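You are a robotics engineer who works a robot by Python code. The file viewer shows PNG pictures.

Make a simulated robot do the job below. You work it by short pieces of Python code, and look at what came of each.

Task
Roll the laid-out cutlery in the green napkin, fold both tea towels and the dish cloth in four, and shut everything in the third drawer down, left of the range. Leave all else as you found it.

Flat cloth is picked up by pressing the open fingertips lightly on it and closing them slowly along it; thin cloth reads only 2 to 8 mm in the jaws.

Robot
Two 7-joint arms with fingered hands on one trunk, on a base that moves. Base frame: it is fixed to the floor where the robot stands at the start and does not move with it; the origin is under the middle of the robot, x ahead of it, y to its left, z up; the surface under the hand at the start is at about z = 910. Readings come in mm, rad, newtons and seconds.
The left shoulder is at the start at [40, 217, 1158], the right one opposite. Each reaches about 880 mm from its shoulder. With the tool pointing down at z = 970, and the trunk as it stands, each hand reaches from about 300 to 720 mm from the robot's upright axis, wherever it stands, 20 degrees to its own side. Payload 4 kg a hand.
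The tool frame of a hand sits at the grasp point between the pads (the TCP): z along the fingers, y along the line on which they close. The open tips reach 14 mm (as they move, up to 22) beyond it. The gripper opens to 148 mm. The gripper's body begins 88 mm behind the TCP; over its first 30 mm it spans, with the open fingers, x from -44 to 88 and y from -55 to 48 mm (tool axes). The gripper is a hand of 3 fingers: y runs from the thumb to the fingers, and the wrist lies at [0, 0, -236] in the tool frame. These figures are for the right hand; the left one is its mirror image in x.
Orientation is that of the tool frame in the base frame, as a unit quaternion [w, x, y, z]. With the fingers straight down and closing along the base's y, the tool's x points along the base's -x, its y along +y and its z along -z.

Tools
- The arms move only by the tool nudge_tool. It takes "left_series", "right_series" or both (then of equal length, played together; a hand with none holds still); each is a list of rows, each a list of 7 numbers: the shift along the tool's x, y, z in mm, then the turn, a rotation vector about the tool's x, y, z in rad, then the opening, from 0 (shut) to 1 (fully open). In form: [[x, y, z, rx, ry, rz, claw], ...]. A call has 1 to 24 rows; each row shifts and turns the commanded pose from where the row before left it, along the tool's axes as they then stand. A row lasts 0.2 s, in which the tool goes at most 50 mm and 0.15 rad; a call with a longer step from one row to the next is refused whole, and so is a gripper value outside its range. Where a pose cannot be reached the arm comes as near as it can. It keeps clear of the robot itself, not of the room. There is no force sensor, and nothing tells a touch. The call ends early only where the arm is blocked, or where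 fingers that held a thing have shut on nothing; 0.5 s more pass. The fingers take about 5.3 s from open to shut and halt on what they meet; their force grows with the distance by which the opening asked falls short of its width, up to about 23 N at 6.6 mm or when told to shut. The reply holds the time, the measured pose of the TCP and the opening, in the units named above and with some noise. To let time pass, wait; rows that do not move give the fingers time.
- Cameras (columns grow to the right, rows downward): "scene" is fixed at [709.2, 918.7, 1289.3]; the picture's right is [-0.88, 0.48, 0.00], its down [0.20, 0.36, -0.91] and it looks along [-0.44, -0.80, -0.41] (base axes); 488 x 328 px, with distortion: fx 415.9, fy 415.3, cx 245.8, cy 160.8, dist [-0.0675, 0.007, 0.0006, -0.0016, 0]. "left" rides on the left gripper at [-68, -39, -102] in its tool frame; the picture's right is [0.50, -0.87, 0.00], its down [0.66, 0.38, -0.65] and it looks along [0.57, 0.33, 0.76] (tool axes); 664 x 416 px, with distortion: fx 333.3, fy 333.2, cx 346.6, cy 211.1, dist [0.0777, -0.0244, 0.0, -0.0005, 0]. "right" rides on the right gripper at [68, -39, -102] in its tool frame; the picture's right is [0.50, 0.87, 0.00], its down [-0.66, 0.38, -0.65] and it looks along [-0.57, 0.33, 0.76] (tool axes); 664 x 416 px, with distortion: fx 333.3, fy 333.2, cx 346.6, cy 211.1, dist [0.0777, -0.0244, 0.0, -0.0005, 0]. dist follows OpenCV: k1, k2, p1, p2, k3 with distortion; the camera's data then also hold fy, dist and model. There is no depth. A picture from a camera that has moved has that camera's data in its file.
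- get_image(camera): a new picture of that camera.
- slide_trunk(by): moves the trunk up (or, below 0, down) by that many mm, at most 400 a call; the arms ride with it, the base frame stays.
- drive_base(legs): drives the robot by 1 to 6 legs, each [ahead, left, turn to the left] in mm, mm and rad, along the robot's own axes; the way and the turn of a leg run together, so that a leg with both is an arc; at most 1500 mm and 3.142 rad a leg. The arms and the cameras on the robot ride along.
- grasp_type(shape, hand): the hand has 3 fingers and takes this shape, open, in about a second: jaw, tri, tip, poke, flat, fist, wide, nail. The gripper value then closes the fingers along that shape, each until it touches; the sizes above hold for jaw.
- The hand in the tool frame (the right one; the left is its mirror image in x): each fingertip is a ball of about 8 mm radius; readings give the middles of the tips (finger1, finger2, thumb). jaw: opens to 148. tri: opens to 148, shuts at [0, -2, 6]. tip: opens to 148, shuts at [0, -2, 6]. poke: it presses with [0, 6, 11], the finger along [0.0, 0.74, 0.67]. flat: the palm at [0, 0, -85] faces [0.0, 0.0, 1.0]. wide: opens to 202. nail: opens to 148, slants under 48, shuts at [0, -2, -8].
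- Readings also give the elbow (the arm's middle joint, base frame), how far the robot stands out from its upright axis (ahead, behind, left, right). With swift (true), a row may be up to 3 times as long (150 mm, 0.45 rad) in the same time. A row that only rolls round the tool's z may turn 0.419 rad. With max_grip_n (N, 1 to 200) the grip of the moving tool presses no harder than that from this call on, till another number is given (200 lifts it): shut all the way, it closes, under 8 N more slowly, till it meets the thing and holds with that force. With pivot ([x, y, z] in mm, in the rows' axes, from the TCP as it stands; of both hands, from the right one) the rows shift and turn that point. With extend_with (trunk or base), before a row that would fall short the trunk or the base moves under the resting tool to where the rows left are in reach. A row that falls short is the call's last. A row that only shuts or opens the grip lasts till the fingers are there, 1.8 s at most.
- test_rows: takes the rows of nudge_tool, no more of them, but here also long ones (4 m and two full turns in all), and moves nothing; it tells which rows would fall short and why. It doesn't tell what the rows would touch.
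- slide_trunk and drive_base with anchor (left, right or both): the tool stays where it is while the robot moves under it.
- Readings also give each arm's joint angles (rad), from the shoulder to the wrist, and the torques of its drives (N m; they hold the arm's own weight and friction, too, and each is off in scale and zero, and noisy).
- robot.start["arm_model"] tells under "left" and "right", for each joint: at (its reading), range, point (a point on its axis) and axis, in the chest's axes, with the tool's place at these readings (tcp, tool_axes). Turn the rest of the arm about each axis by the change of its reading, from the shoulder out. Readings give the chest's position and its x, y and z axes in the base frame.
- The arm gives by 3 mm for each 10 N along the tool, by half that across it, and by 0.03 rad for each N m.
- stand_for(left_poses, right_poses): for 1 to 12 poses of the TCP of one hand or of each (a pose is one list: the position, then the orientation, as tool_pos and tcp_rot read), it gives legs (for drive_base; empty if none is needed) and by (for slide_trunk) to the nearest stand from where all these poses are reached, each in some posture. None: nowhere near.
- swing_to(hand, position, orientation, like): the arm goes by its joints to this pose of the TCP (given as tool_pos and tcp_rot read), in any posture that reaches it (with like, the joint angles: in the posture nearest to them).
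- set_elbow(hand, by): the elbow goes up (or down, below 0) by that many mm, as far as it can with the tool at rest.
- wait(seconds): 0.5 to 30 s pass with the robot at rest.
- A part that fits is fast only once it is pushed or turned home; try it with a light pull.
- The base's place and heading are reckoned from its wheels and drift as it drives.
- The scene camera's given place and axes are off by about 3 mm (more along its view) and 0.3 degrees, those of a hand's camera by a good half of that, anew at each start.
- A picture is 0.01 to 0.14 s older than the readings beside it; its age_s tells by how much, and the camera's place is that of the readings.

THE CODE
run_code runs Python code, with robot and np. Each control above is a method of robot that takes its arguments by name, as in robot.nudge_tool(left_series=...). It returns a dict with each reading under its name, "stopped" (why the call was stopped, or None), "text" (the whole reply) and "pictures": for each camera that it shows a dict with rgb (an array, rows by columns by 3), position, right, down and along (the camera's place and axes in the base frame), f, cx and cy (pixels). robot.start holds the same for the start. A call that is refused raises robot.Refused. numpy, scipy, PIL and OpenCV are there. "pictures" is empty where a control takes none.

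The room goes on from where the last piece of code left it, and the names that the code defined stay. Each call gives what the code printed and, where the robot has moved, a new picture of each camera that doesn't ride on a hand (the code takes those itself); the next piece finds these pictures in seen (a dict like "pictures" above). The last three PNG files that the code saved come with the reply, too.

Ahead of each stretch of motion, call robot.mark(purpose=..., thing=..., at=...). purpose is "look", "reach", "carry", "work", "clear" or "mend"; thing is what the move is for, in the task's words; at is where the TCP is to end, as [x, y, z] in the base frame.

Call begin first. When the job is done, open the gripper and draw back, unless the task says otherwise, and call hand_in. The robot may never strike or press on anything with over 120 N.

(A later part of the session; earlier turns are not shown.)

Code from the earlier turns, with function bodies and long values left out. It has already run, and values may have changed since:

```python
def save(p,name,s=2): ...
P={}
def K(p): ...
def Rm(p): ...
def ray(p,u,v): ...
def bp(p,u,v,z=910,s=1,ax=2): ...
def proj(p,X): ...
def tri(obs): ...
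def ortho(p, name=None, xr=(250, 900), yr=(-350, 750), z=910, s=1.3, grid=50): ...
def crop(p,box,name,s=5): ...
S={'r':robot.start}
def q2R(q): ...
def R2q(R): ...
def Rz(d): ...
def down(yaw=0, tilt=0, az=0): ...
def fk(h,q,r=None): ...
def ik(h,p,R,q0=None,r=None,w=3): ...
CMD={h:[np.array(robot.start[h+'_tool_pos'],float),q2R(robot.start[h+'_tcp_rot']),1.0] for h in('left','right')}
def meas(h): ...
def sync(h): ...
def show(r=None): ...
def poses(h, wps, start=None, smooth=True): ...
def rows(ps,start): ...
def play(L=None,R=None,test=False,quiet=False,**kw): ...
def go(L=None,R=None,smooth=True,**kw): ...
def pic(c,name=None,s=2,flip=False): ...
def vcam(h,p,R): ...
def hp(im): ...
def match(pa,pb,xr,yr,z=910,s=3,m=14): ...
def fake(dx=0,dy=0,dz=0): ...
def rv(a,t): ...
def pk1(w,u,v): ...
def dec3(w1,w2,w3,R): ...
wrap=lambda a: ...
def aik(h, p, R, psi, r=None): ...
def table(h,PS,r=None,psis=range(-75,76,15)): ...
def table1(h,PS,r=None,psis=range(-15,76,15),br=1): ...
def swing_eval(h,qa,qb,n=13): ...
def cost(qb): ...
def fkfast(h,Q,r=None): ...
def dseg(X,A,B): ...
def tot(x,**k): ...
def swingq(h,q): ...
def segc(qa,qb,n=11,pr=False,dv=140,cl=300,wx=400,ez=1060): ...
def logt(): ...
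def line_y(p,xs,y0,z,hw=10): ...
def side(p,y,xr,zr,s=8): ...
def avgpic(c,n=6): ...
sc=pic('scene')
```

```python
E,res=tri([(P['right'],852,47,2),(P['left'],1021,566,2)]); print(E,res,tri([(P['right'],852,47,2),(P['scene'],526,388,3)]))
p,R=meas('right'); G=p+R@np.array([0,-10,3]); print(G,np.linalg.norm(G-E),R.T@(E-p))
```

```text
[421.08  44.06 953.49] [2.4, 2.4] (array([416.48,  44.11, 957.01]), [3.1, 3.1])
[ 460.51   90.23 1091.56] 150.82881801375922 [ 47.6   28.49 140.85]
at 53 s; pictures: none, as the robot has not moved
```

```python
robot.mark(purpose='carry',thing='spoon',at=[446,214,937])
go(R=[([474,118,1053],down(96),None,5),([464,168,1020],down(100),None,4),([452,202,975],down(103),None,3),([446,214,938],down(104),None,3)]); logt()
p=pic('right'); sc=pic('scene'); ortho(pic('left',''),'o1.png',xr=(320,600),yr=(-20,360),s=3,grid=20,z=918)
```

```text
L [ 379.1  372.8 1109.6] err [-0.3  2.1 -0.5] [-0.2  0.2  0. ] w 147.8 q [ 2.49  0.75 -2.12  2.08 -1.46  1.69  0.58] elb [225.0, 606.0, 1376.0]
R [447.  214.5 936.4] err [ 1.   0.5 -1.6] [-0.2 -0.  -0.2] w 16.6 q [ 1.78  0.08 -1.79  1.65 -1.87  1.63  0.8 ] elb [399.0, -58.0, 1227.0]
t 56.1 stopped None base [-1.5, 161.1, -0.003] chest [4.5, 161.3, 1157.9]
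tips L [[-71.2, 41.1, 5.8], [70.8, 41.0, 6.2], [0.3, -81.3, 5.5]] R [[-3.4, -0.9, 2.4], [-12.9, 8.1, 3.0], [-0.1, -18.4, 4.5]]
at 56 s; pictures: scene, right.png, scene.png, o1.png
```

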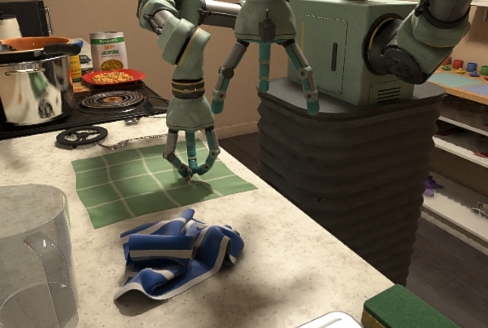

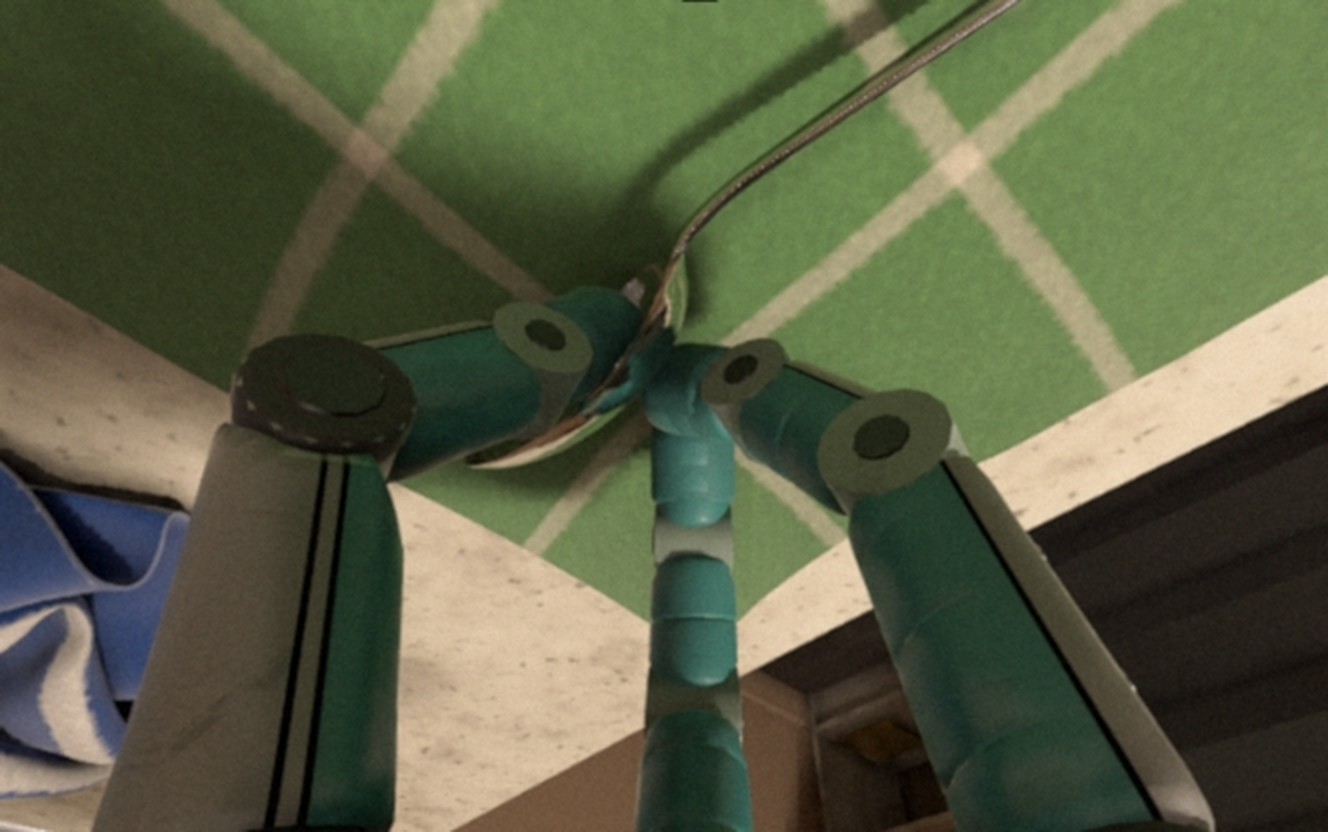

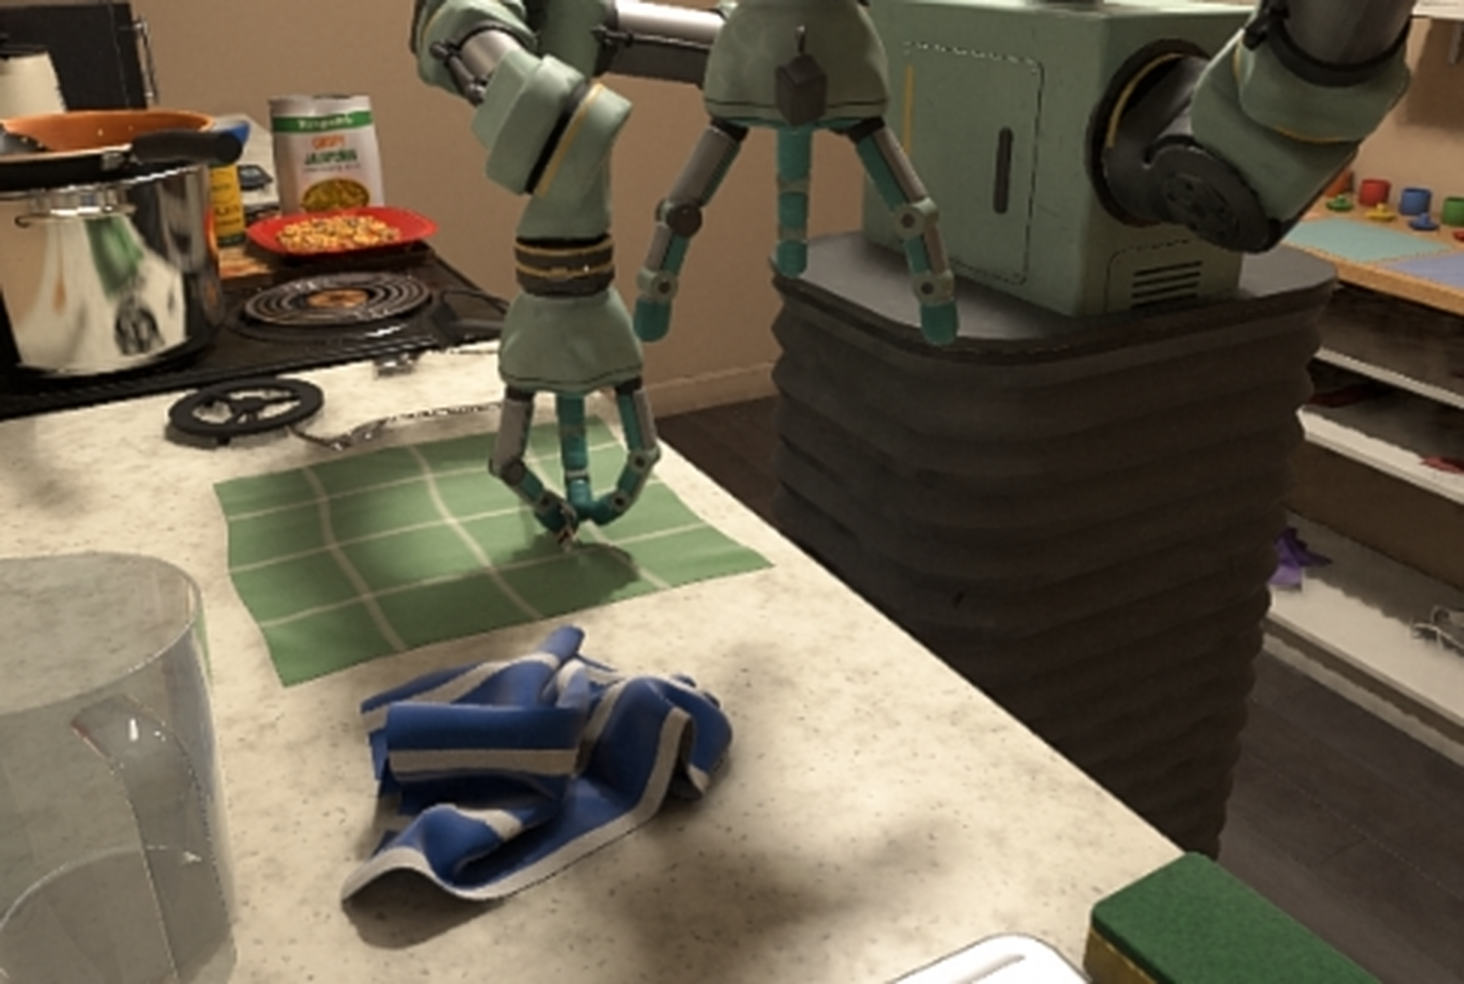

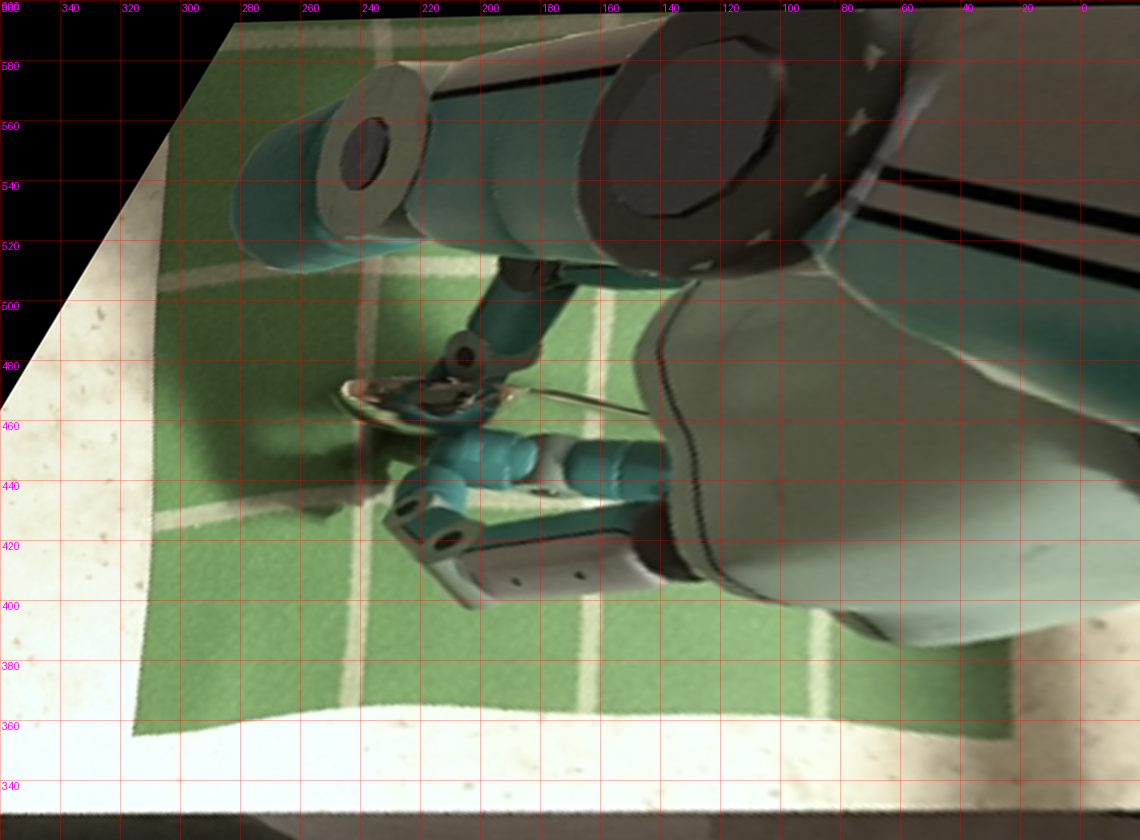

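```python
robot.mark(purpose='clear',thing='spoon',at=[448,190,990])
go(R=[([446,214,935],None,.14,1),([448,214,935],None,.36,4),([449,208,975],None,.36,3)],quiet=True)
p=pic('right','r1.png')
robot.mark(purpose='reach',thing='fork',at=[482,-36.5,927])
go(R=[([465,80,1000],down(55),.26,7),([481,-36.5,955],down(7.3),.17,7)]); logt()
p=pic('right'); ortho(pic('left',''),'o1.png',xr=(320,600),yr=(-20,360),s=3,grid=20,z=922);ortho(P['right'],'o2.png',xr=(400,600),yr=(-140,60),s=4,grid=10,z=921)
```

```text
L [ 379.   371.7 1109.9] err [-0.4  1.  -0.2] [0. 0. 0.] w 147.8 q [ 2.49  0.75 -2.13  2.08 -1.46  1.69  0.58] elb [224.0, 606.0, 1376.0]
R [482.1 -35.9 955. ] err [1.1 0.6 0. ] [-0.2 -0.2  0. ] w 25.9 q [ 1.81  0.7  -1.79  1.86 -1.97  1.75  2.03] elb [330.0, -271.0, 1221.0]
t 63.2 stopped None base [-1.5, 161.1, -0.003] chest [4.1, 159.7, 1157.2]
tips L [[-71.2, 41.1, 5.8], [70.8, 41.0, 6.2], [0.3, -81.3, 5.5]] R [[17.4, 10.6, 5.6], [-18.2, 10.3, 5.1], [-0.1, -21.1, 5.9]]
at 63 s; pictures: scene, right.png, o1.png, o2.png
```

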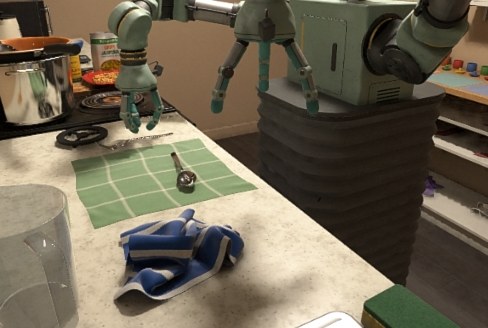

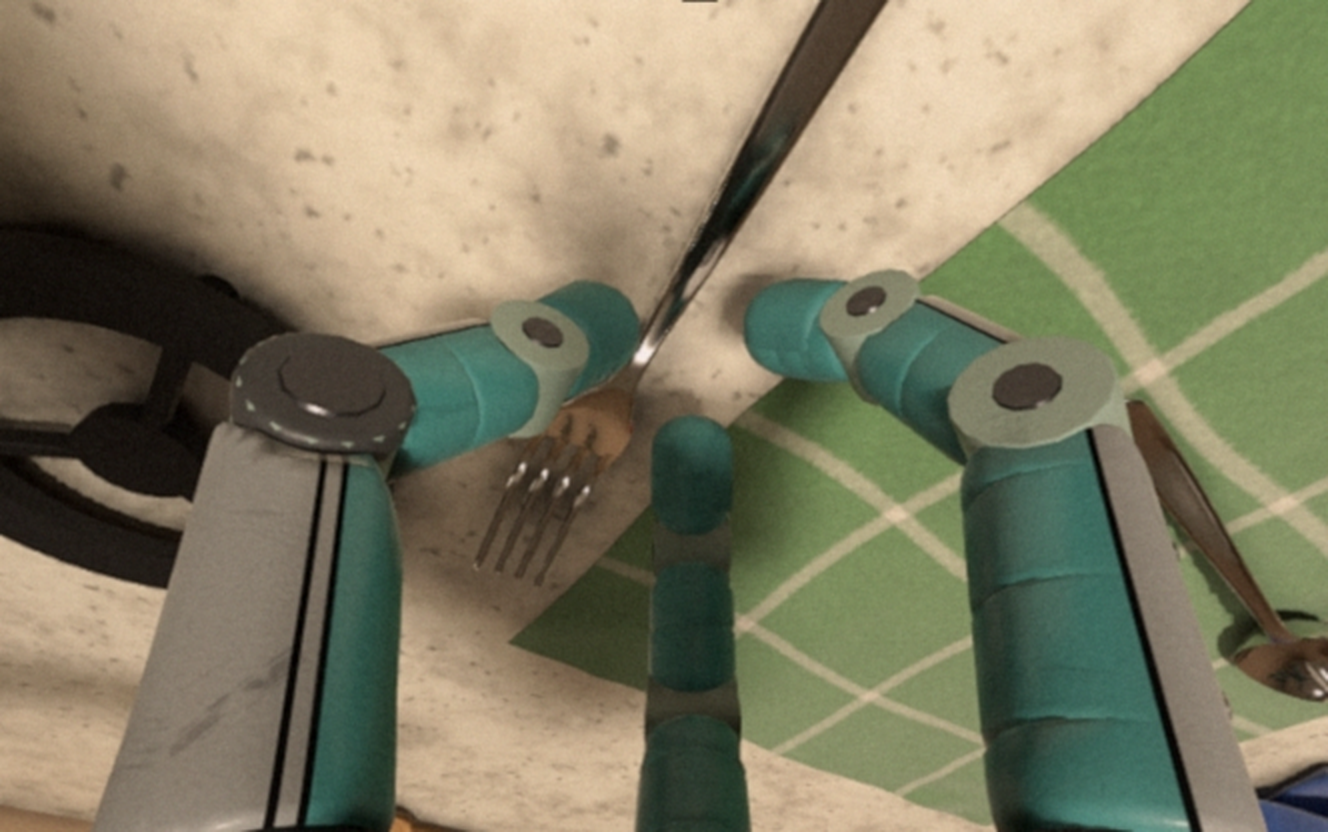

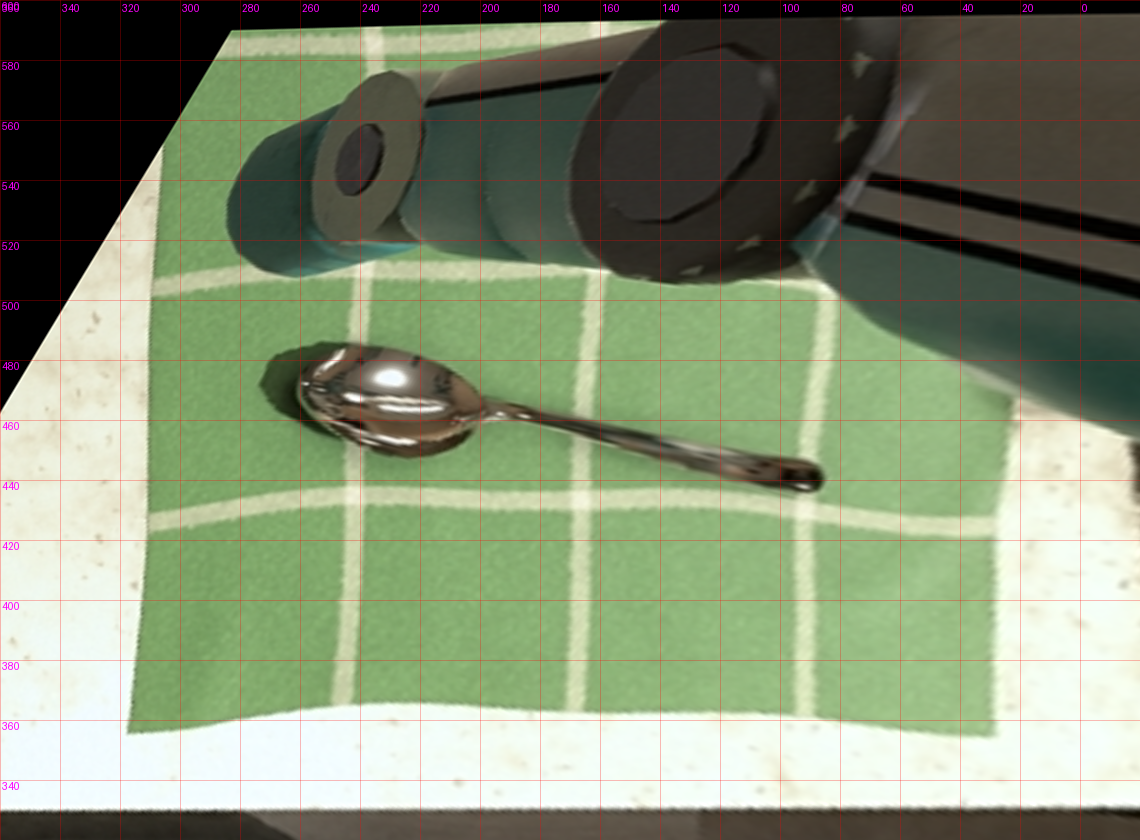

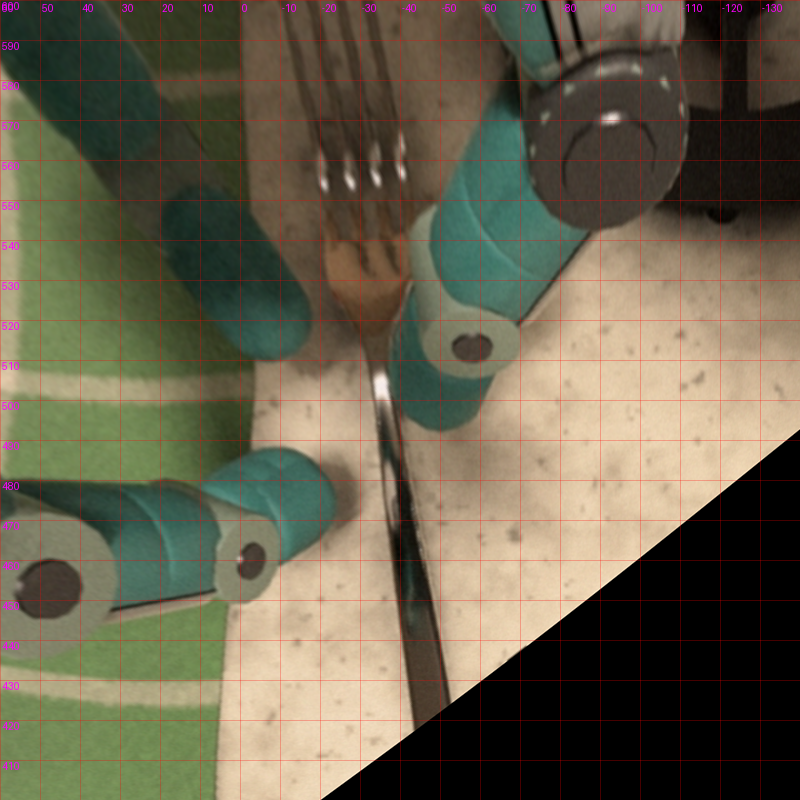

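```python
sync('right')
robot.mark(purpose='reach',thing='fork',at=[480,-36.5,927])
go(R=[([480,-36.5,927.0],down(7.3),.15,3),(None,None,0,1)],max_grip_n=8); logt()
p=pic('right')
```

```text
L [ 379.1  371.6 1109.8] err [-0.3  0.9 -0.3] [0. 0. 0.] w 147.8 q [ 2.49  0.75 -2.13  2.08 -1.46  1.69  0.58] elb [224.0, 606.0, 1375.0]
R [479.8 -36.8 926.8] err [-0.2 -0.3 -0.2] [-0.   0.2  0. ] w 6.7 q [ 1.75  0.71 -1.8   1.87 -2.    1.71  2.05] elb [332.0, -273.0, 1203.0]
t 65.4 stopped None base [-1.5, 161.1, -0.003] chest [4.1, 159.6, 1157.2]
tips L [[-71.2, 41.1, 5.8], [70.8, 41.0, 6.2], [0.3, -81.3, 5.5]] R [[5.1, 4.5, 4.8], [-7.0, 4.6, 4.2], [0.4, -14.4, 5.8]]
at 65 s; pictures: scene, right.png
```

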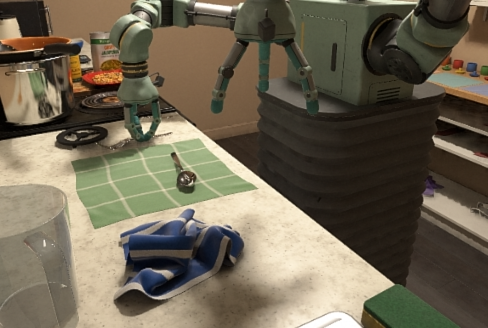

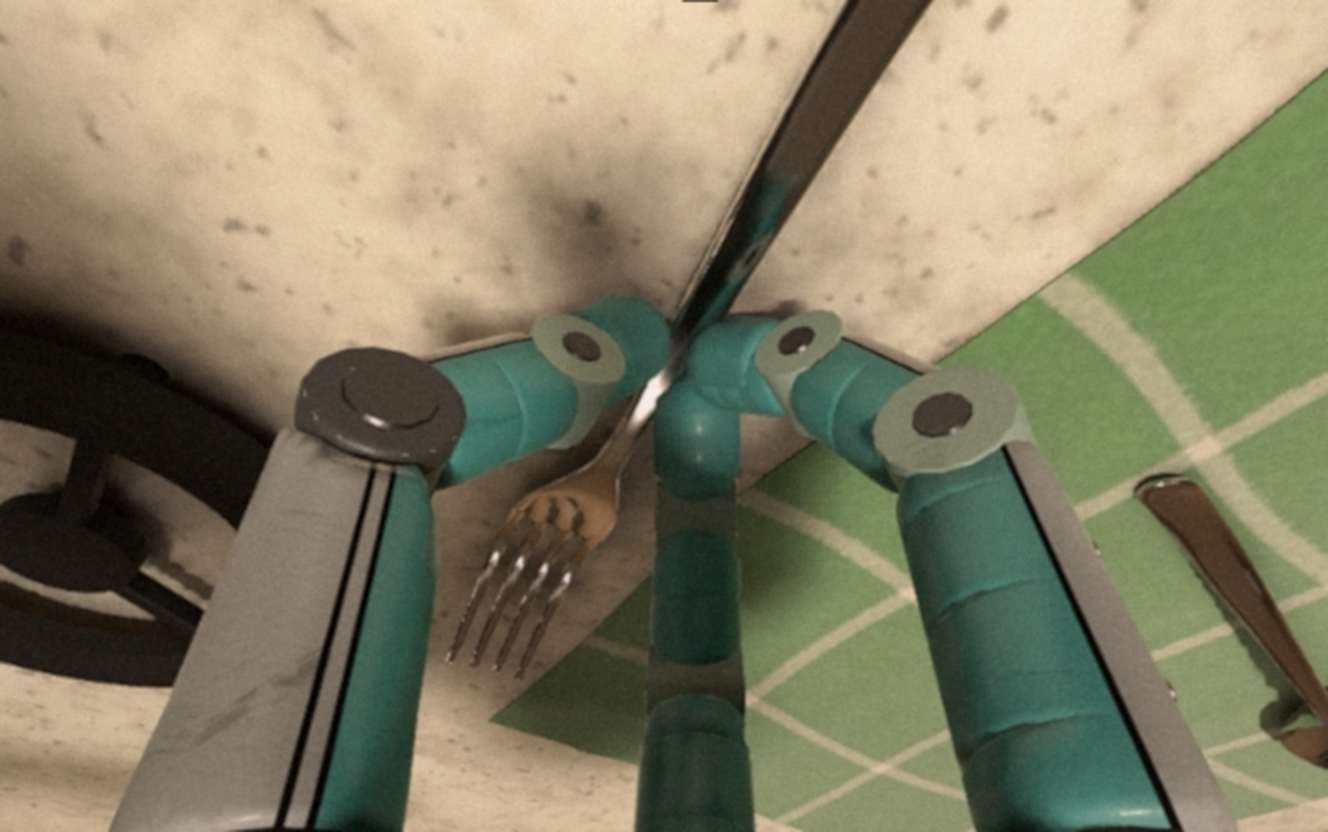

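```python
robot.mark(purpose='carry',thing='fork',at=[462,160,935])
go(R=[([479,-34,962],None,None,4)]); logt()
p=pic('right'); sc=pic('scene',''); crop(sc,(80,90,220,200),'c3.png',9)
```

```text
L [ 379.   371.7 1109.9] err [-0.4  1.  -0.2] [0. 0. 0.] w 147.8 q [ 2.49  0.75 -2.13  2.08 -1.46  1.69  0.58] elb [224.0, 606.0, 1376.0]
R [478.5 -33.8 961.4] err [-0.5  0.2 -0.6] [-0.   0.2  0. ] w 2.4 q [ 1.81  0.71 -1.78  1.86 -1.96  1.77  2.02] elb [329.0, -271.0, 1223.0]
t 66.8 stopped None base [-1.5, 161.1, -0.003] chest [4.1, 159.7, 1157.2]
tips L [[-71.2, 41.1, 5.8], [70.8, 41.0, 6.2], [0.3, -81.3, 5.5]] R [[5.8, 1.9, 6.3], [-5.8, 3.0, 5.2], [-0.2, -11.3, 5.1]]
at 67 s; pictures: scene, right.png, c3.png
```

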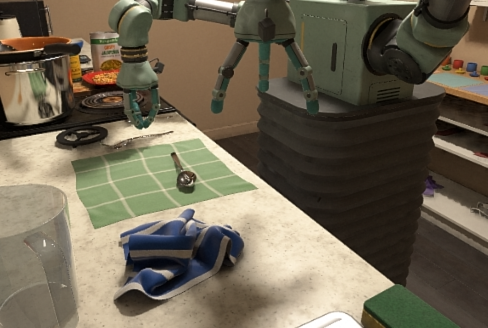

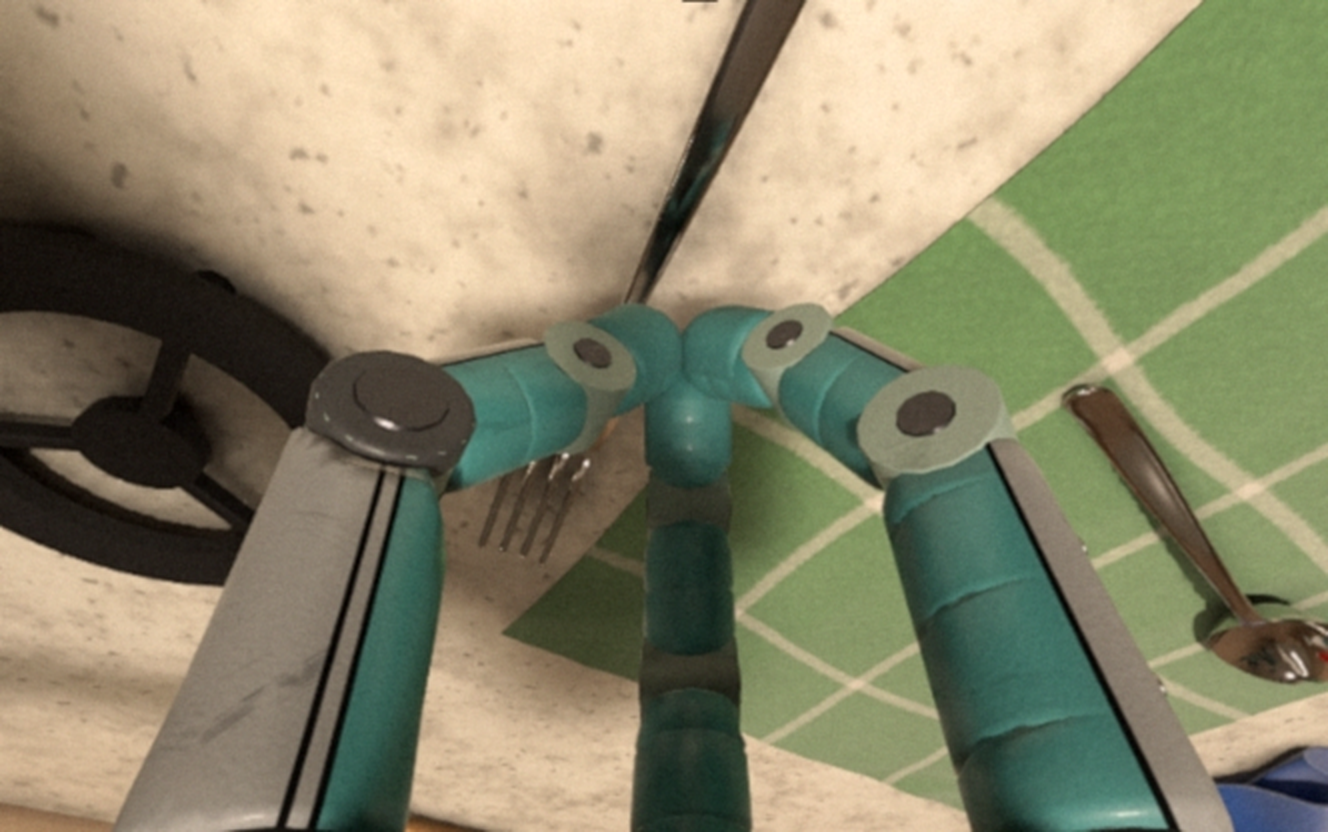

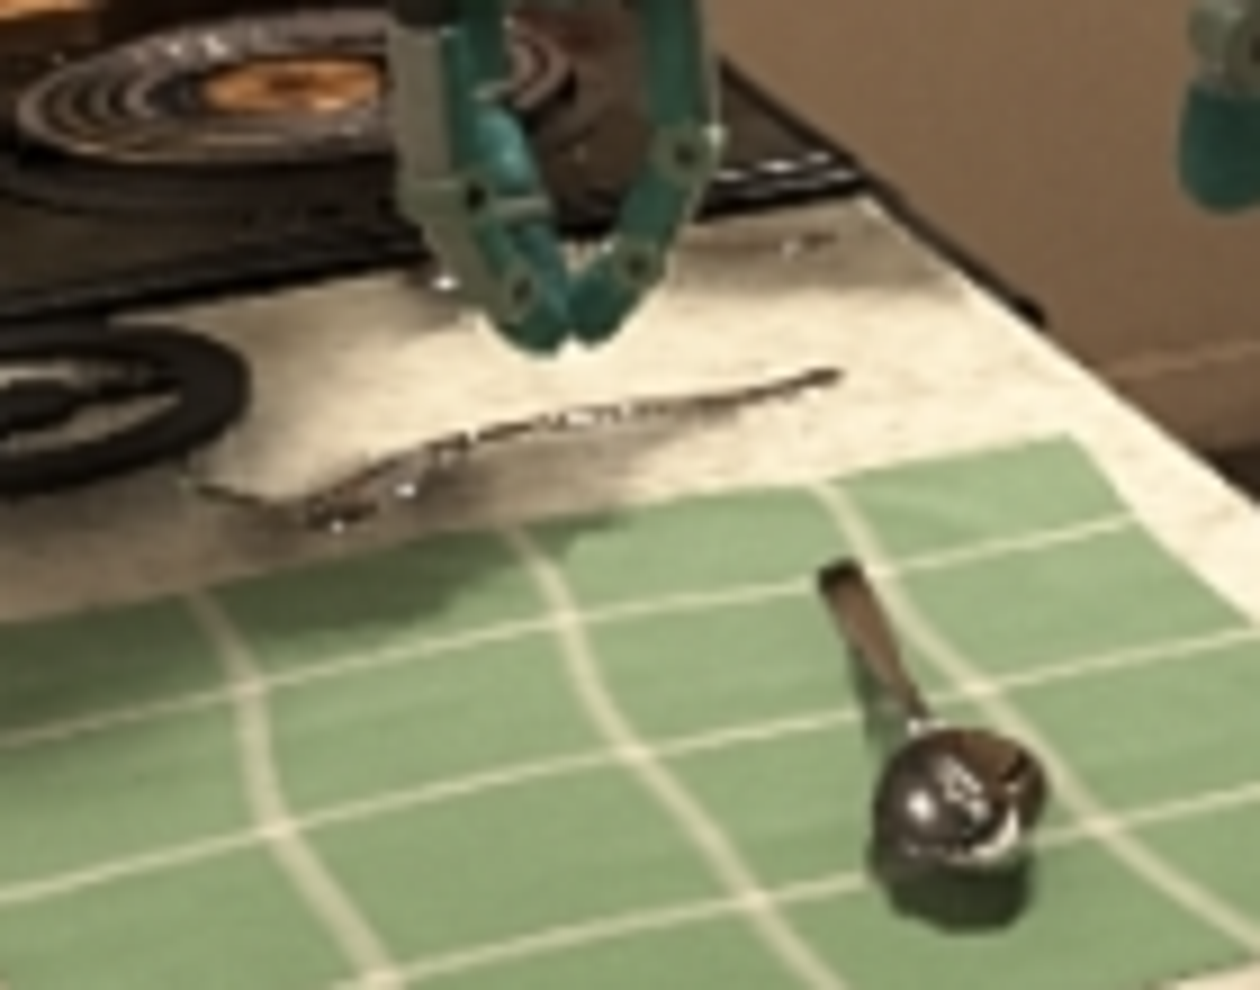

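```python
robot.mark(purpose='mend',thing='fork',at=[495,-35,915])
r=robot.grasp_type(shape='nail',hand='right'); S['r']=r; CMD['right'][2]=1.0; logt(); print(r['right_grip_width'])
go(R=[([495,-35,945],down(7.3),.13,23)]); logt()
p=pic('right'); sc=pic('scene',''); crop(sc,(80,90,220,200),'c3.png',9);ortho(P['right'],'o2.png',xr=(400,600),yr=(-140,60),s=4,grid=10,z=919)
```

```text
tips L [[-71.2, 41.1, 5.8], [70.8, 41.0, 6.2], [0.3, -81.3, 5.5]] R [[67.4, 39.5, 7.9], [-67.7, 39.4, 8.7], [0.3, -79.5, 7.9]]
140.6
L [ 379.   371.7 1109.8] err [-0.4  1.  -0.3] [0. 0. 0.] w 147.8 q [ 2.49  0.75 -2.13  2.08 -1.46  1.69  0.58] elb [224.0, 606.0, 1376.0]
R [494.3 -34.  946.4] err [-0.7  1.   1.4] [-0.   0.2  0. ] w 18.7 q [ 1.78  0.68 -1.79  1.8  -1.97  1.75  2.  ] elb [336.0, -265.0, 1214.0]
t 79.3 stopped None base [-1.5, 161.1, -0.003] chest [4.2, 159.7, 1157.2]
tips L [[-71.2, 41.1, 5.8], [70.8, 41.0, 6.2], [0.3, -81.3, 5.5]] R [[14.7, 8.1, -7.9], [-14.7, 8.7, -8.2], [-0.2, -18.4, -8.3]]
at 79 s; pictures: scene, right.png, c3.png, o2.png
```

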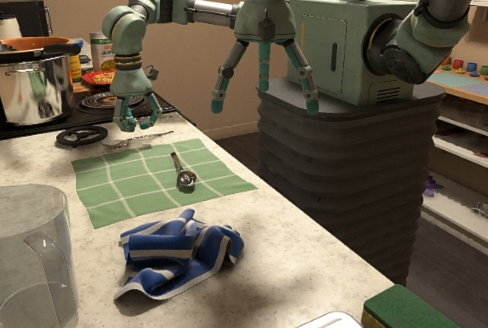

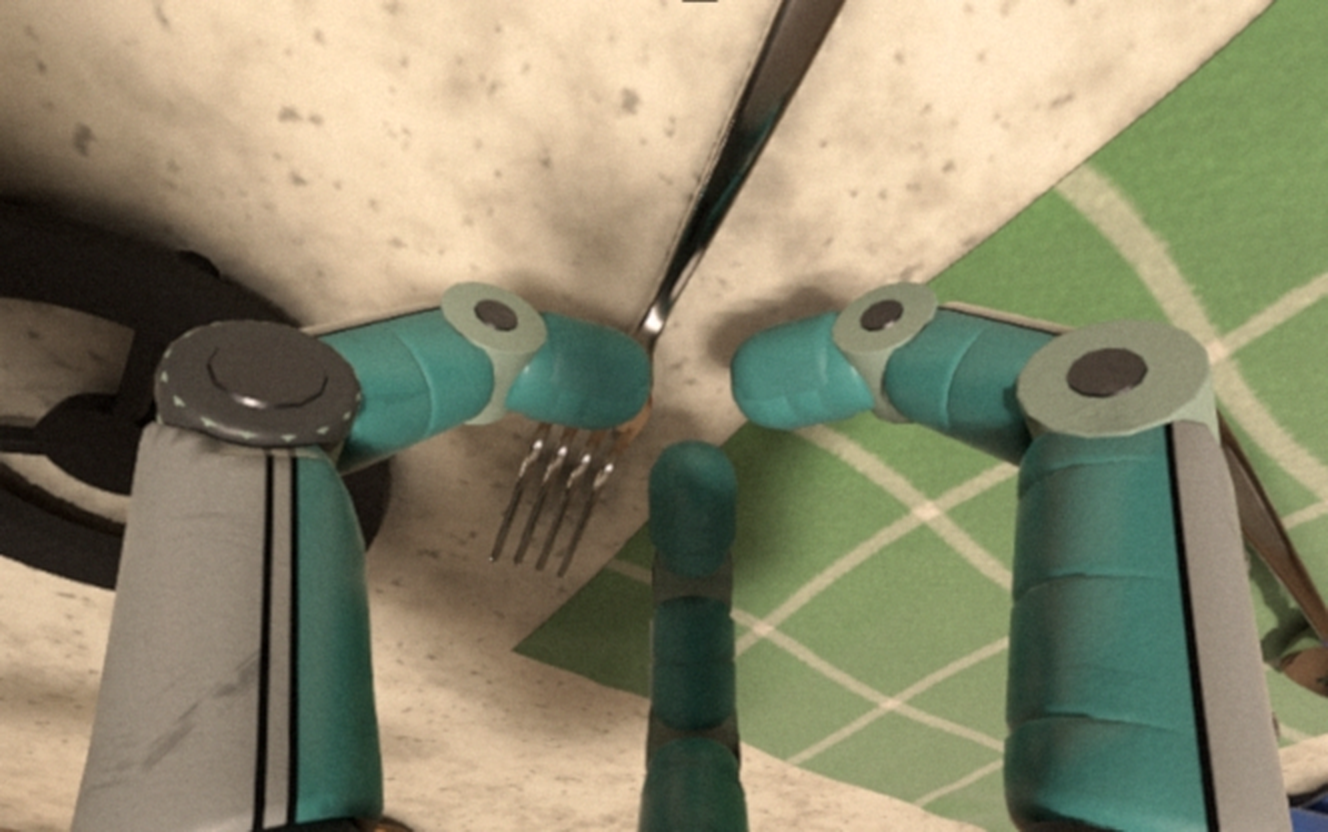

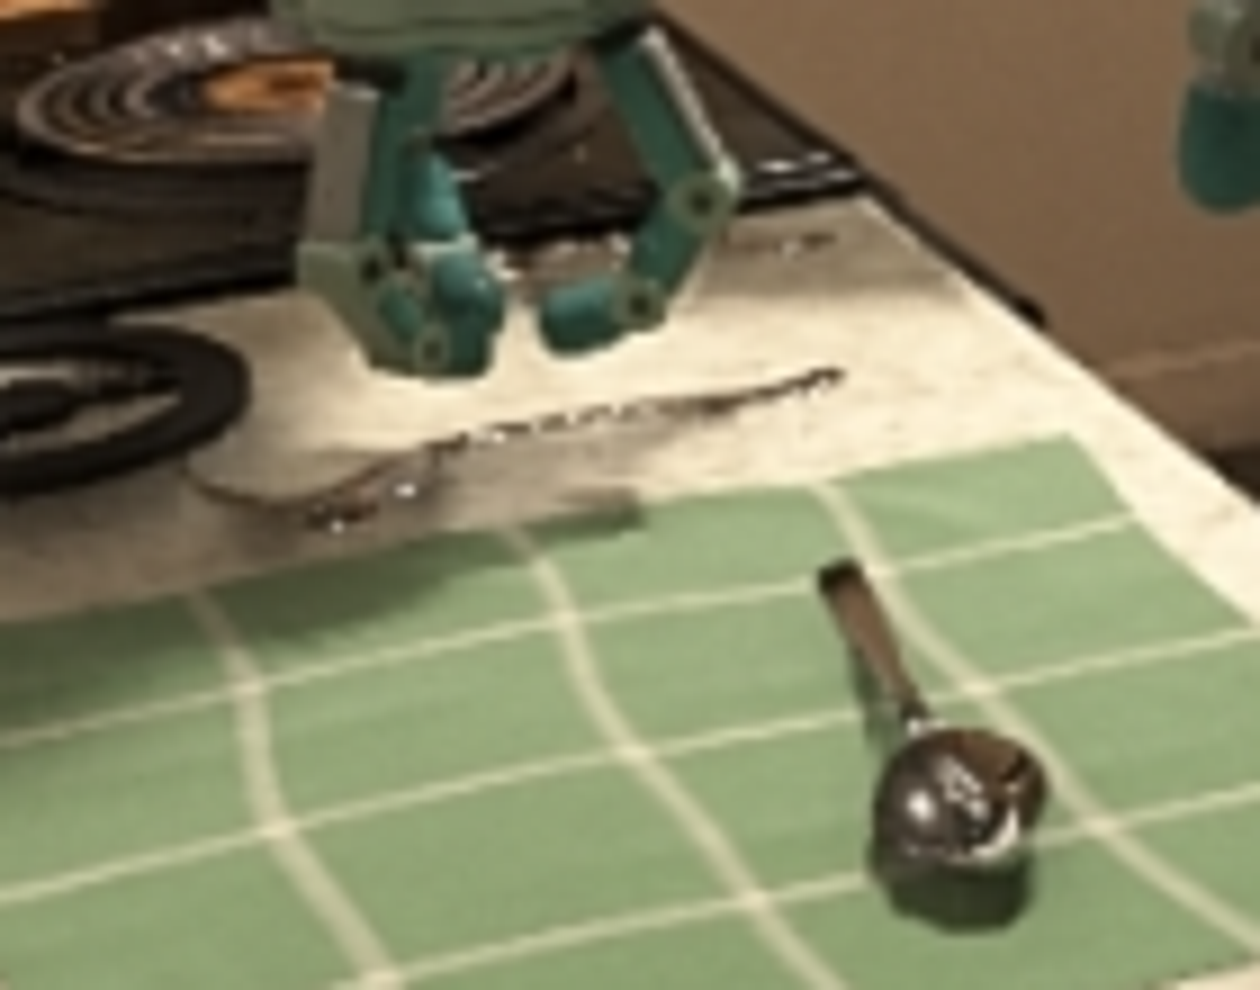

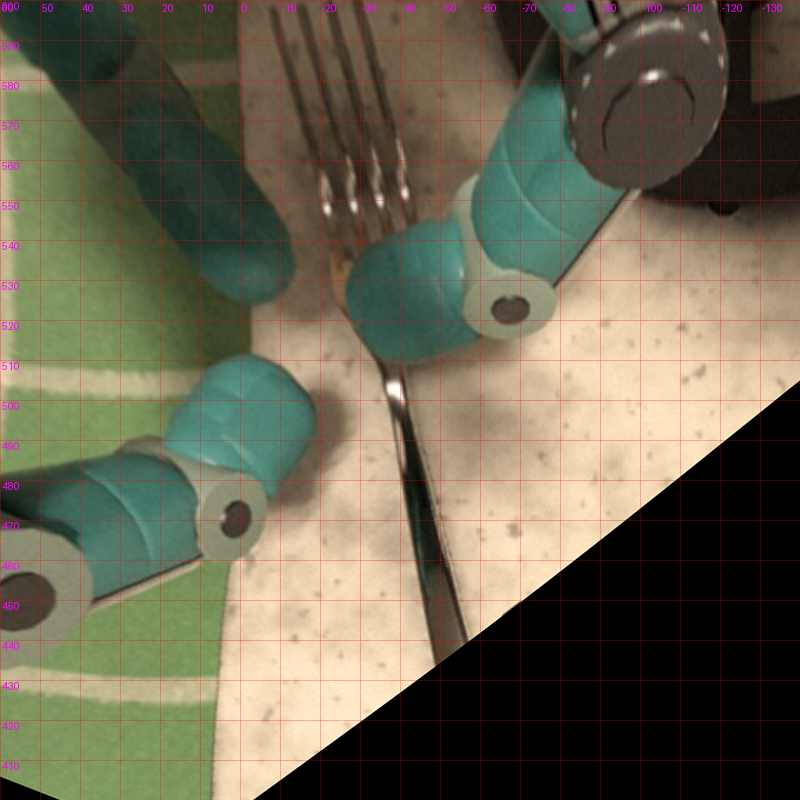

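```python
sync('right')
robot.mark(purpose='reach',thing='fork',at=[497,-37,913])
go(R=[([497,-37,922],down(11),.18,2),([497,-37,913],None,.18,2)]); logt()
go(R=[(None,None,0,1)],max_grip_n=5); logt()
p=pic('right')
```

```text
L [ 378.9  371.7 1109.9] err [-0.5  1.  -0.2] [0. 0. 0.] w 147.8 q [ 2.49  0.75 -2.13  2.08 -1.46  1.69  0.58] elb [224.0, 606.0, 1376.0]
R [497.2 -37.4 912. ] err [ 0.2 -0.4 -1. ] [ 0.1 -0.1  0. ] w 25.4 q [ 1.71  0.69 -1.81  1.8  -2.01  1.68  1.96] elb [338.0, -267.0, 1194.0]
t 80.6 stopped None base [-1.5, 161.1, -0.003] chest [4.1, 159.7, 1157.2]
tips L [[-71.2, 41.1, 5.8], [70.8, 41.0, 6.2], [0.3, -81.3, 5.5]] R [[17.7, 10.1, -8.4], [-18.1, 11.2, -8.8], [-0.3, -20.8, -7.8]]
L [ 379.1  371.7 1109.8] err [-0.3  1.  -0.3] [0. 0. 0.] w 147.8 q [ 2.49  0.75 -2.13  2.08 -1.46  1.69  0.58] elb [224.0, 606.0, 1376.0]
R [497.2 -37.3 911.9] err [ 0.2 -0.3 -1.1] [ 0.1 -0.1  0. ] w 7.2 q [ 1.71  0.69 -1.81  1.79 -2.01  1.68  1.96] elb [338.0, -267.0, 1194.0]
t 82.1 stopped None base [-1.5, 161.1, -0.003] chest [4.3, 159.7, 1157.2]
tips L [[-71.2, 41.1, 5.8], [70.8, 41.0, 6.2], [0.3, -81.3, 5.5]] R [[5.9, 3.7, -7.7], [-5.8, 3.9, -8.0], [0.0, -14.9, -9.1]]
at 82 s; pictures: scene, right.png
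```

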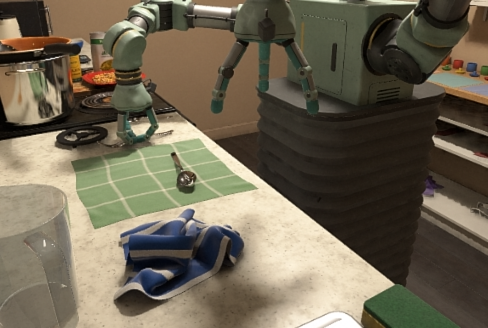

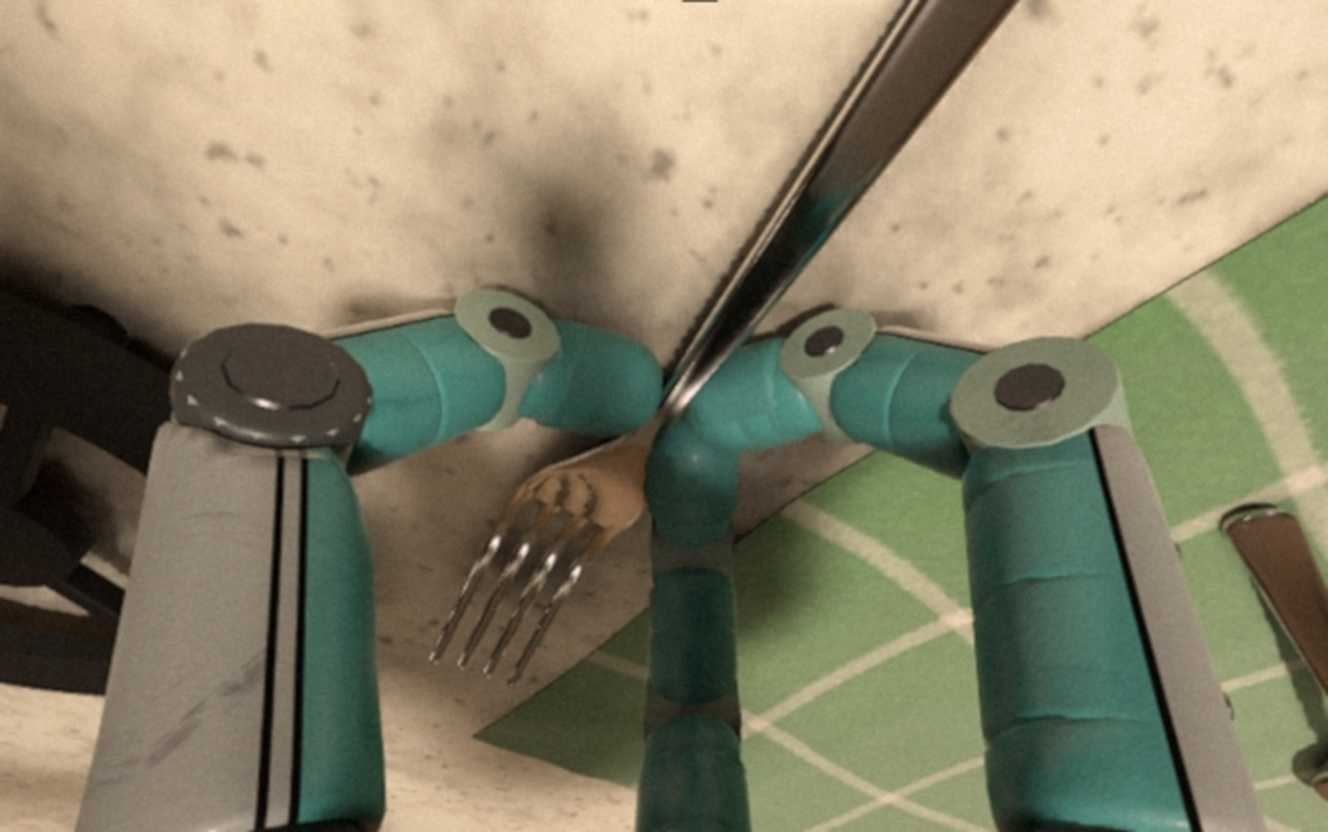

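```python
robot.mark(purpose='carry',thing='fork',at=[462,160,925])
go(R=[([497,-37,945],None,None,4)]); logt()
p=pic('right'); sc=pic('scene',''); crop(sc,(80,90,220,200),'c3.png',9)
```

```text
L [ 378.9  371.7 1109.9] err [-0.5  1.  -0.2] [0. 0. 0.] w 147.8 q [ 2.49  0.75 -2.13  2.08 -1.46  1.69  0.58] elb [224.0, 606.0, 1376.0]
R [496.9 -37.5 944.3] err [-0.1 -0.5 -0.7] [ 0.1 -0.1  0. ] w 6.2 q [ 1.78  0.69 -1.79  1.79 -1.97  1.74  1.92] elb [335.0, -267.0, 1213.0]
t 83.4 stopped None base [-1.5, 161.1, -0.003] chest [4.1, 159.7, 1157.2]
tips L [[-71.2, 41.1, 5.8], [70.8, 41.0, 6.2], [0.3, -81.3, 5.5]] R [[5.9, 3.7, -7.7], [-5.8, 3.9, -8.0], [-0.2, -13.9, -7.5]]
at 83 s; pictures: scene, right.png, c3.png
```

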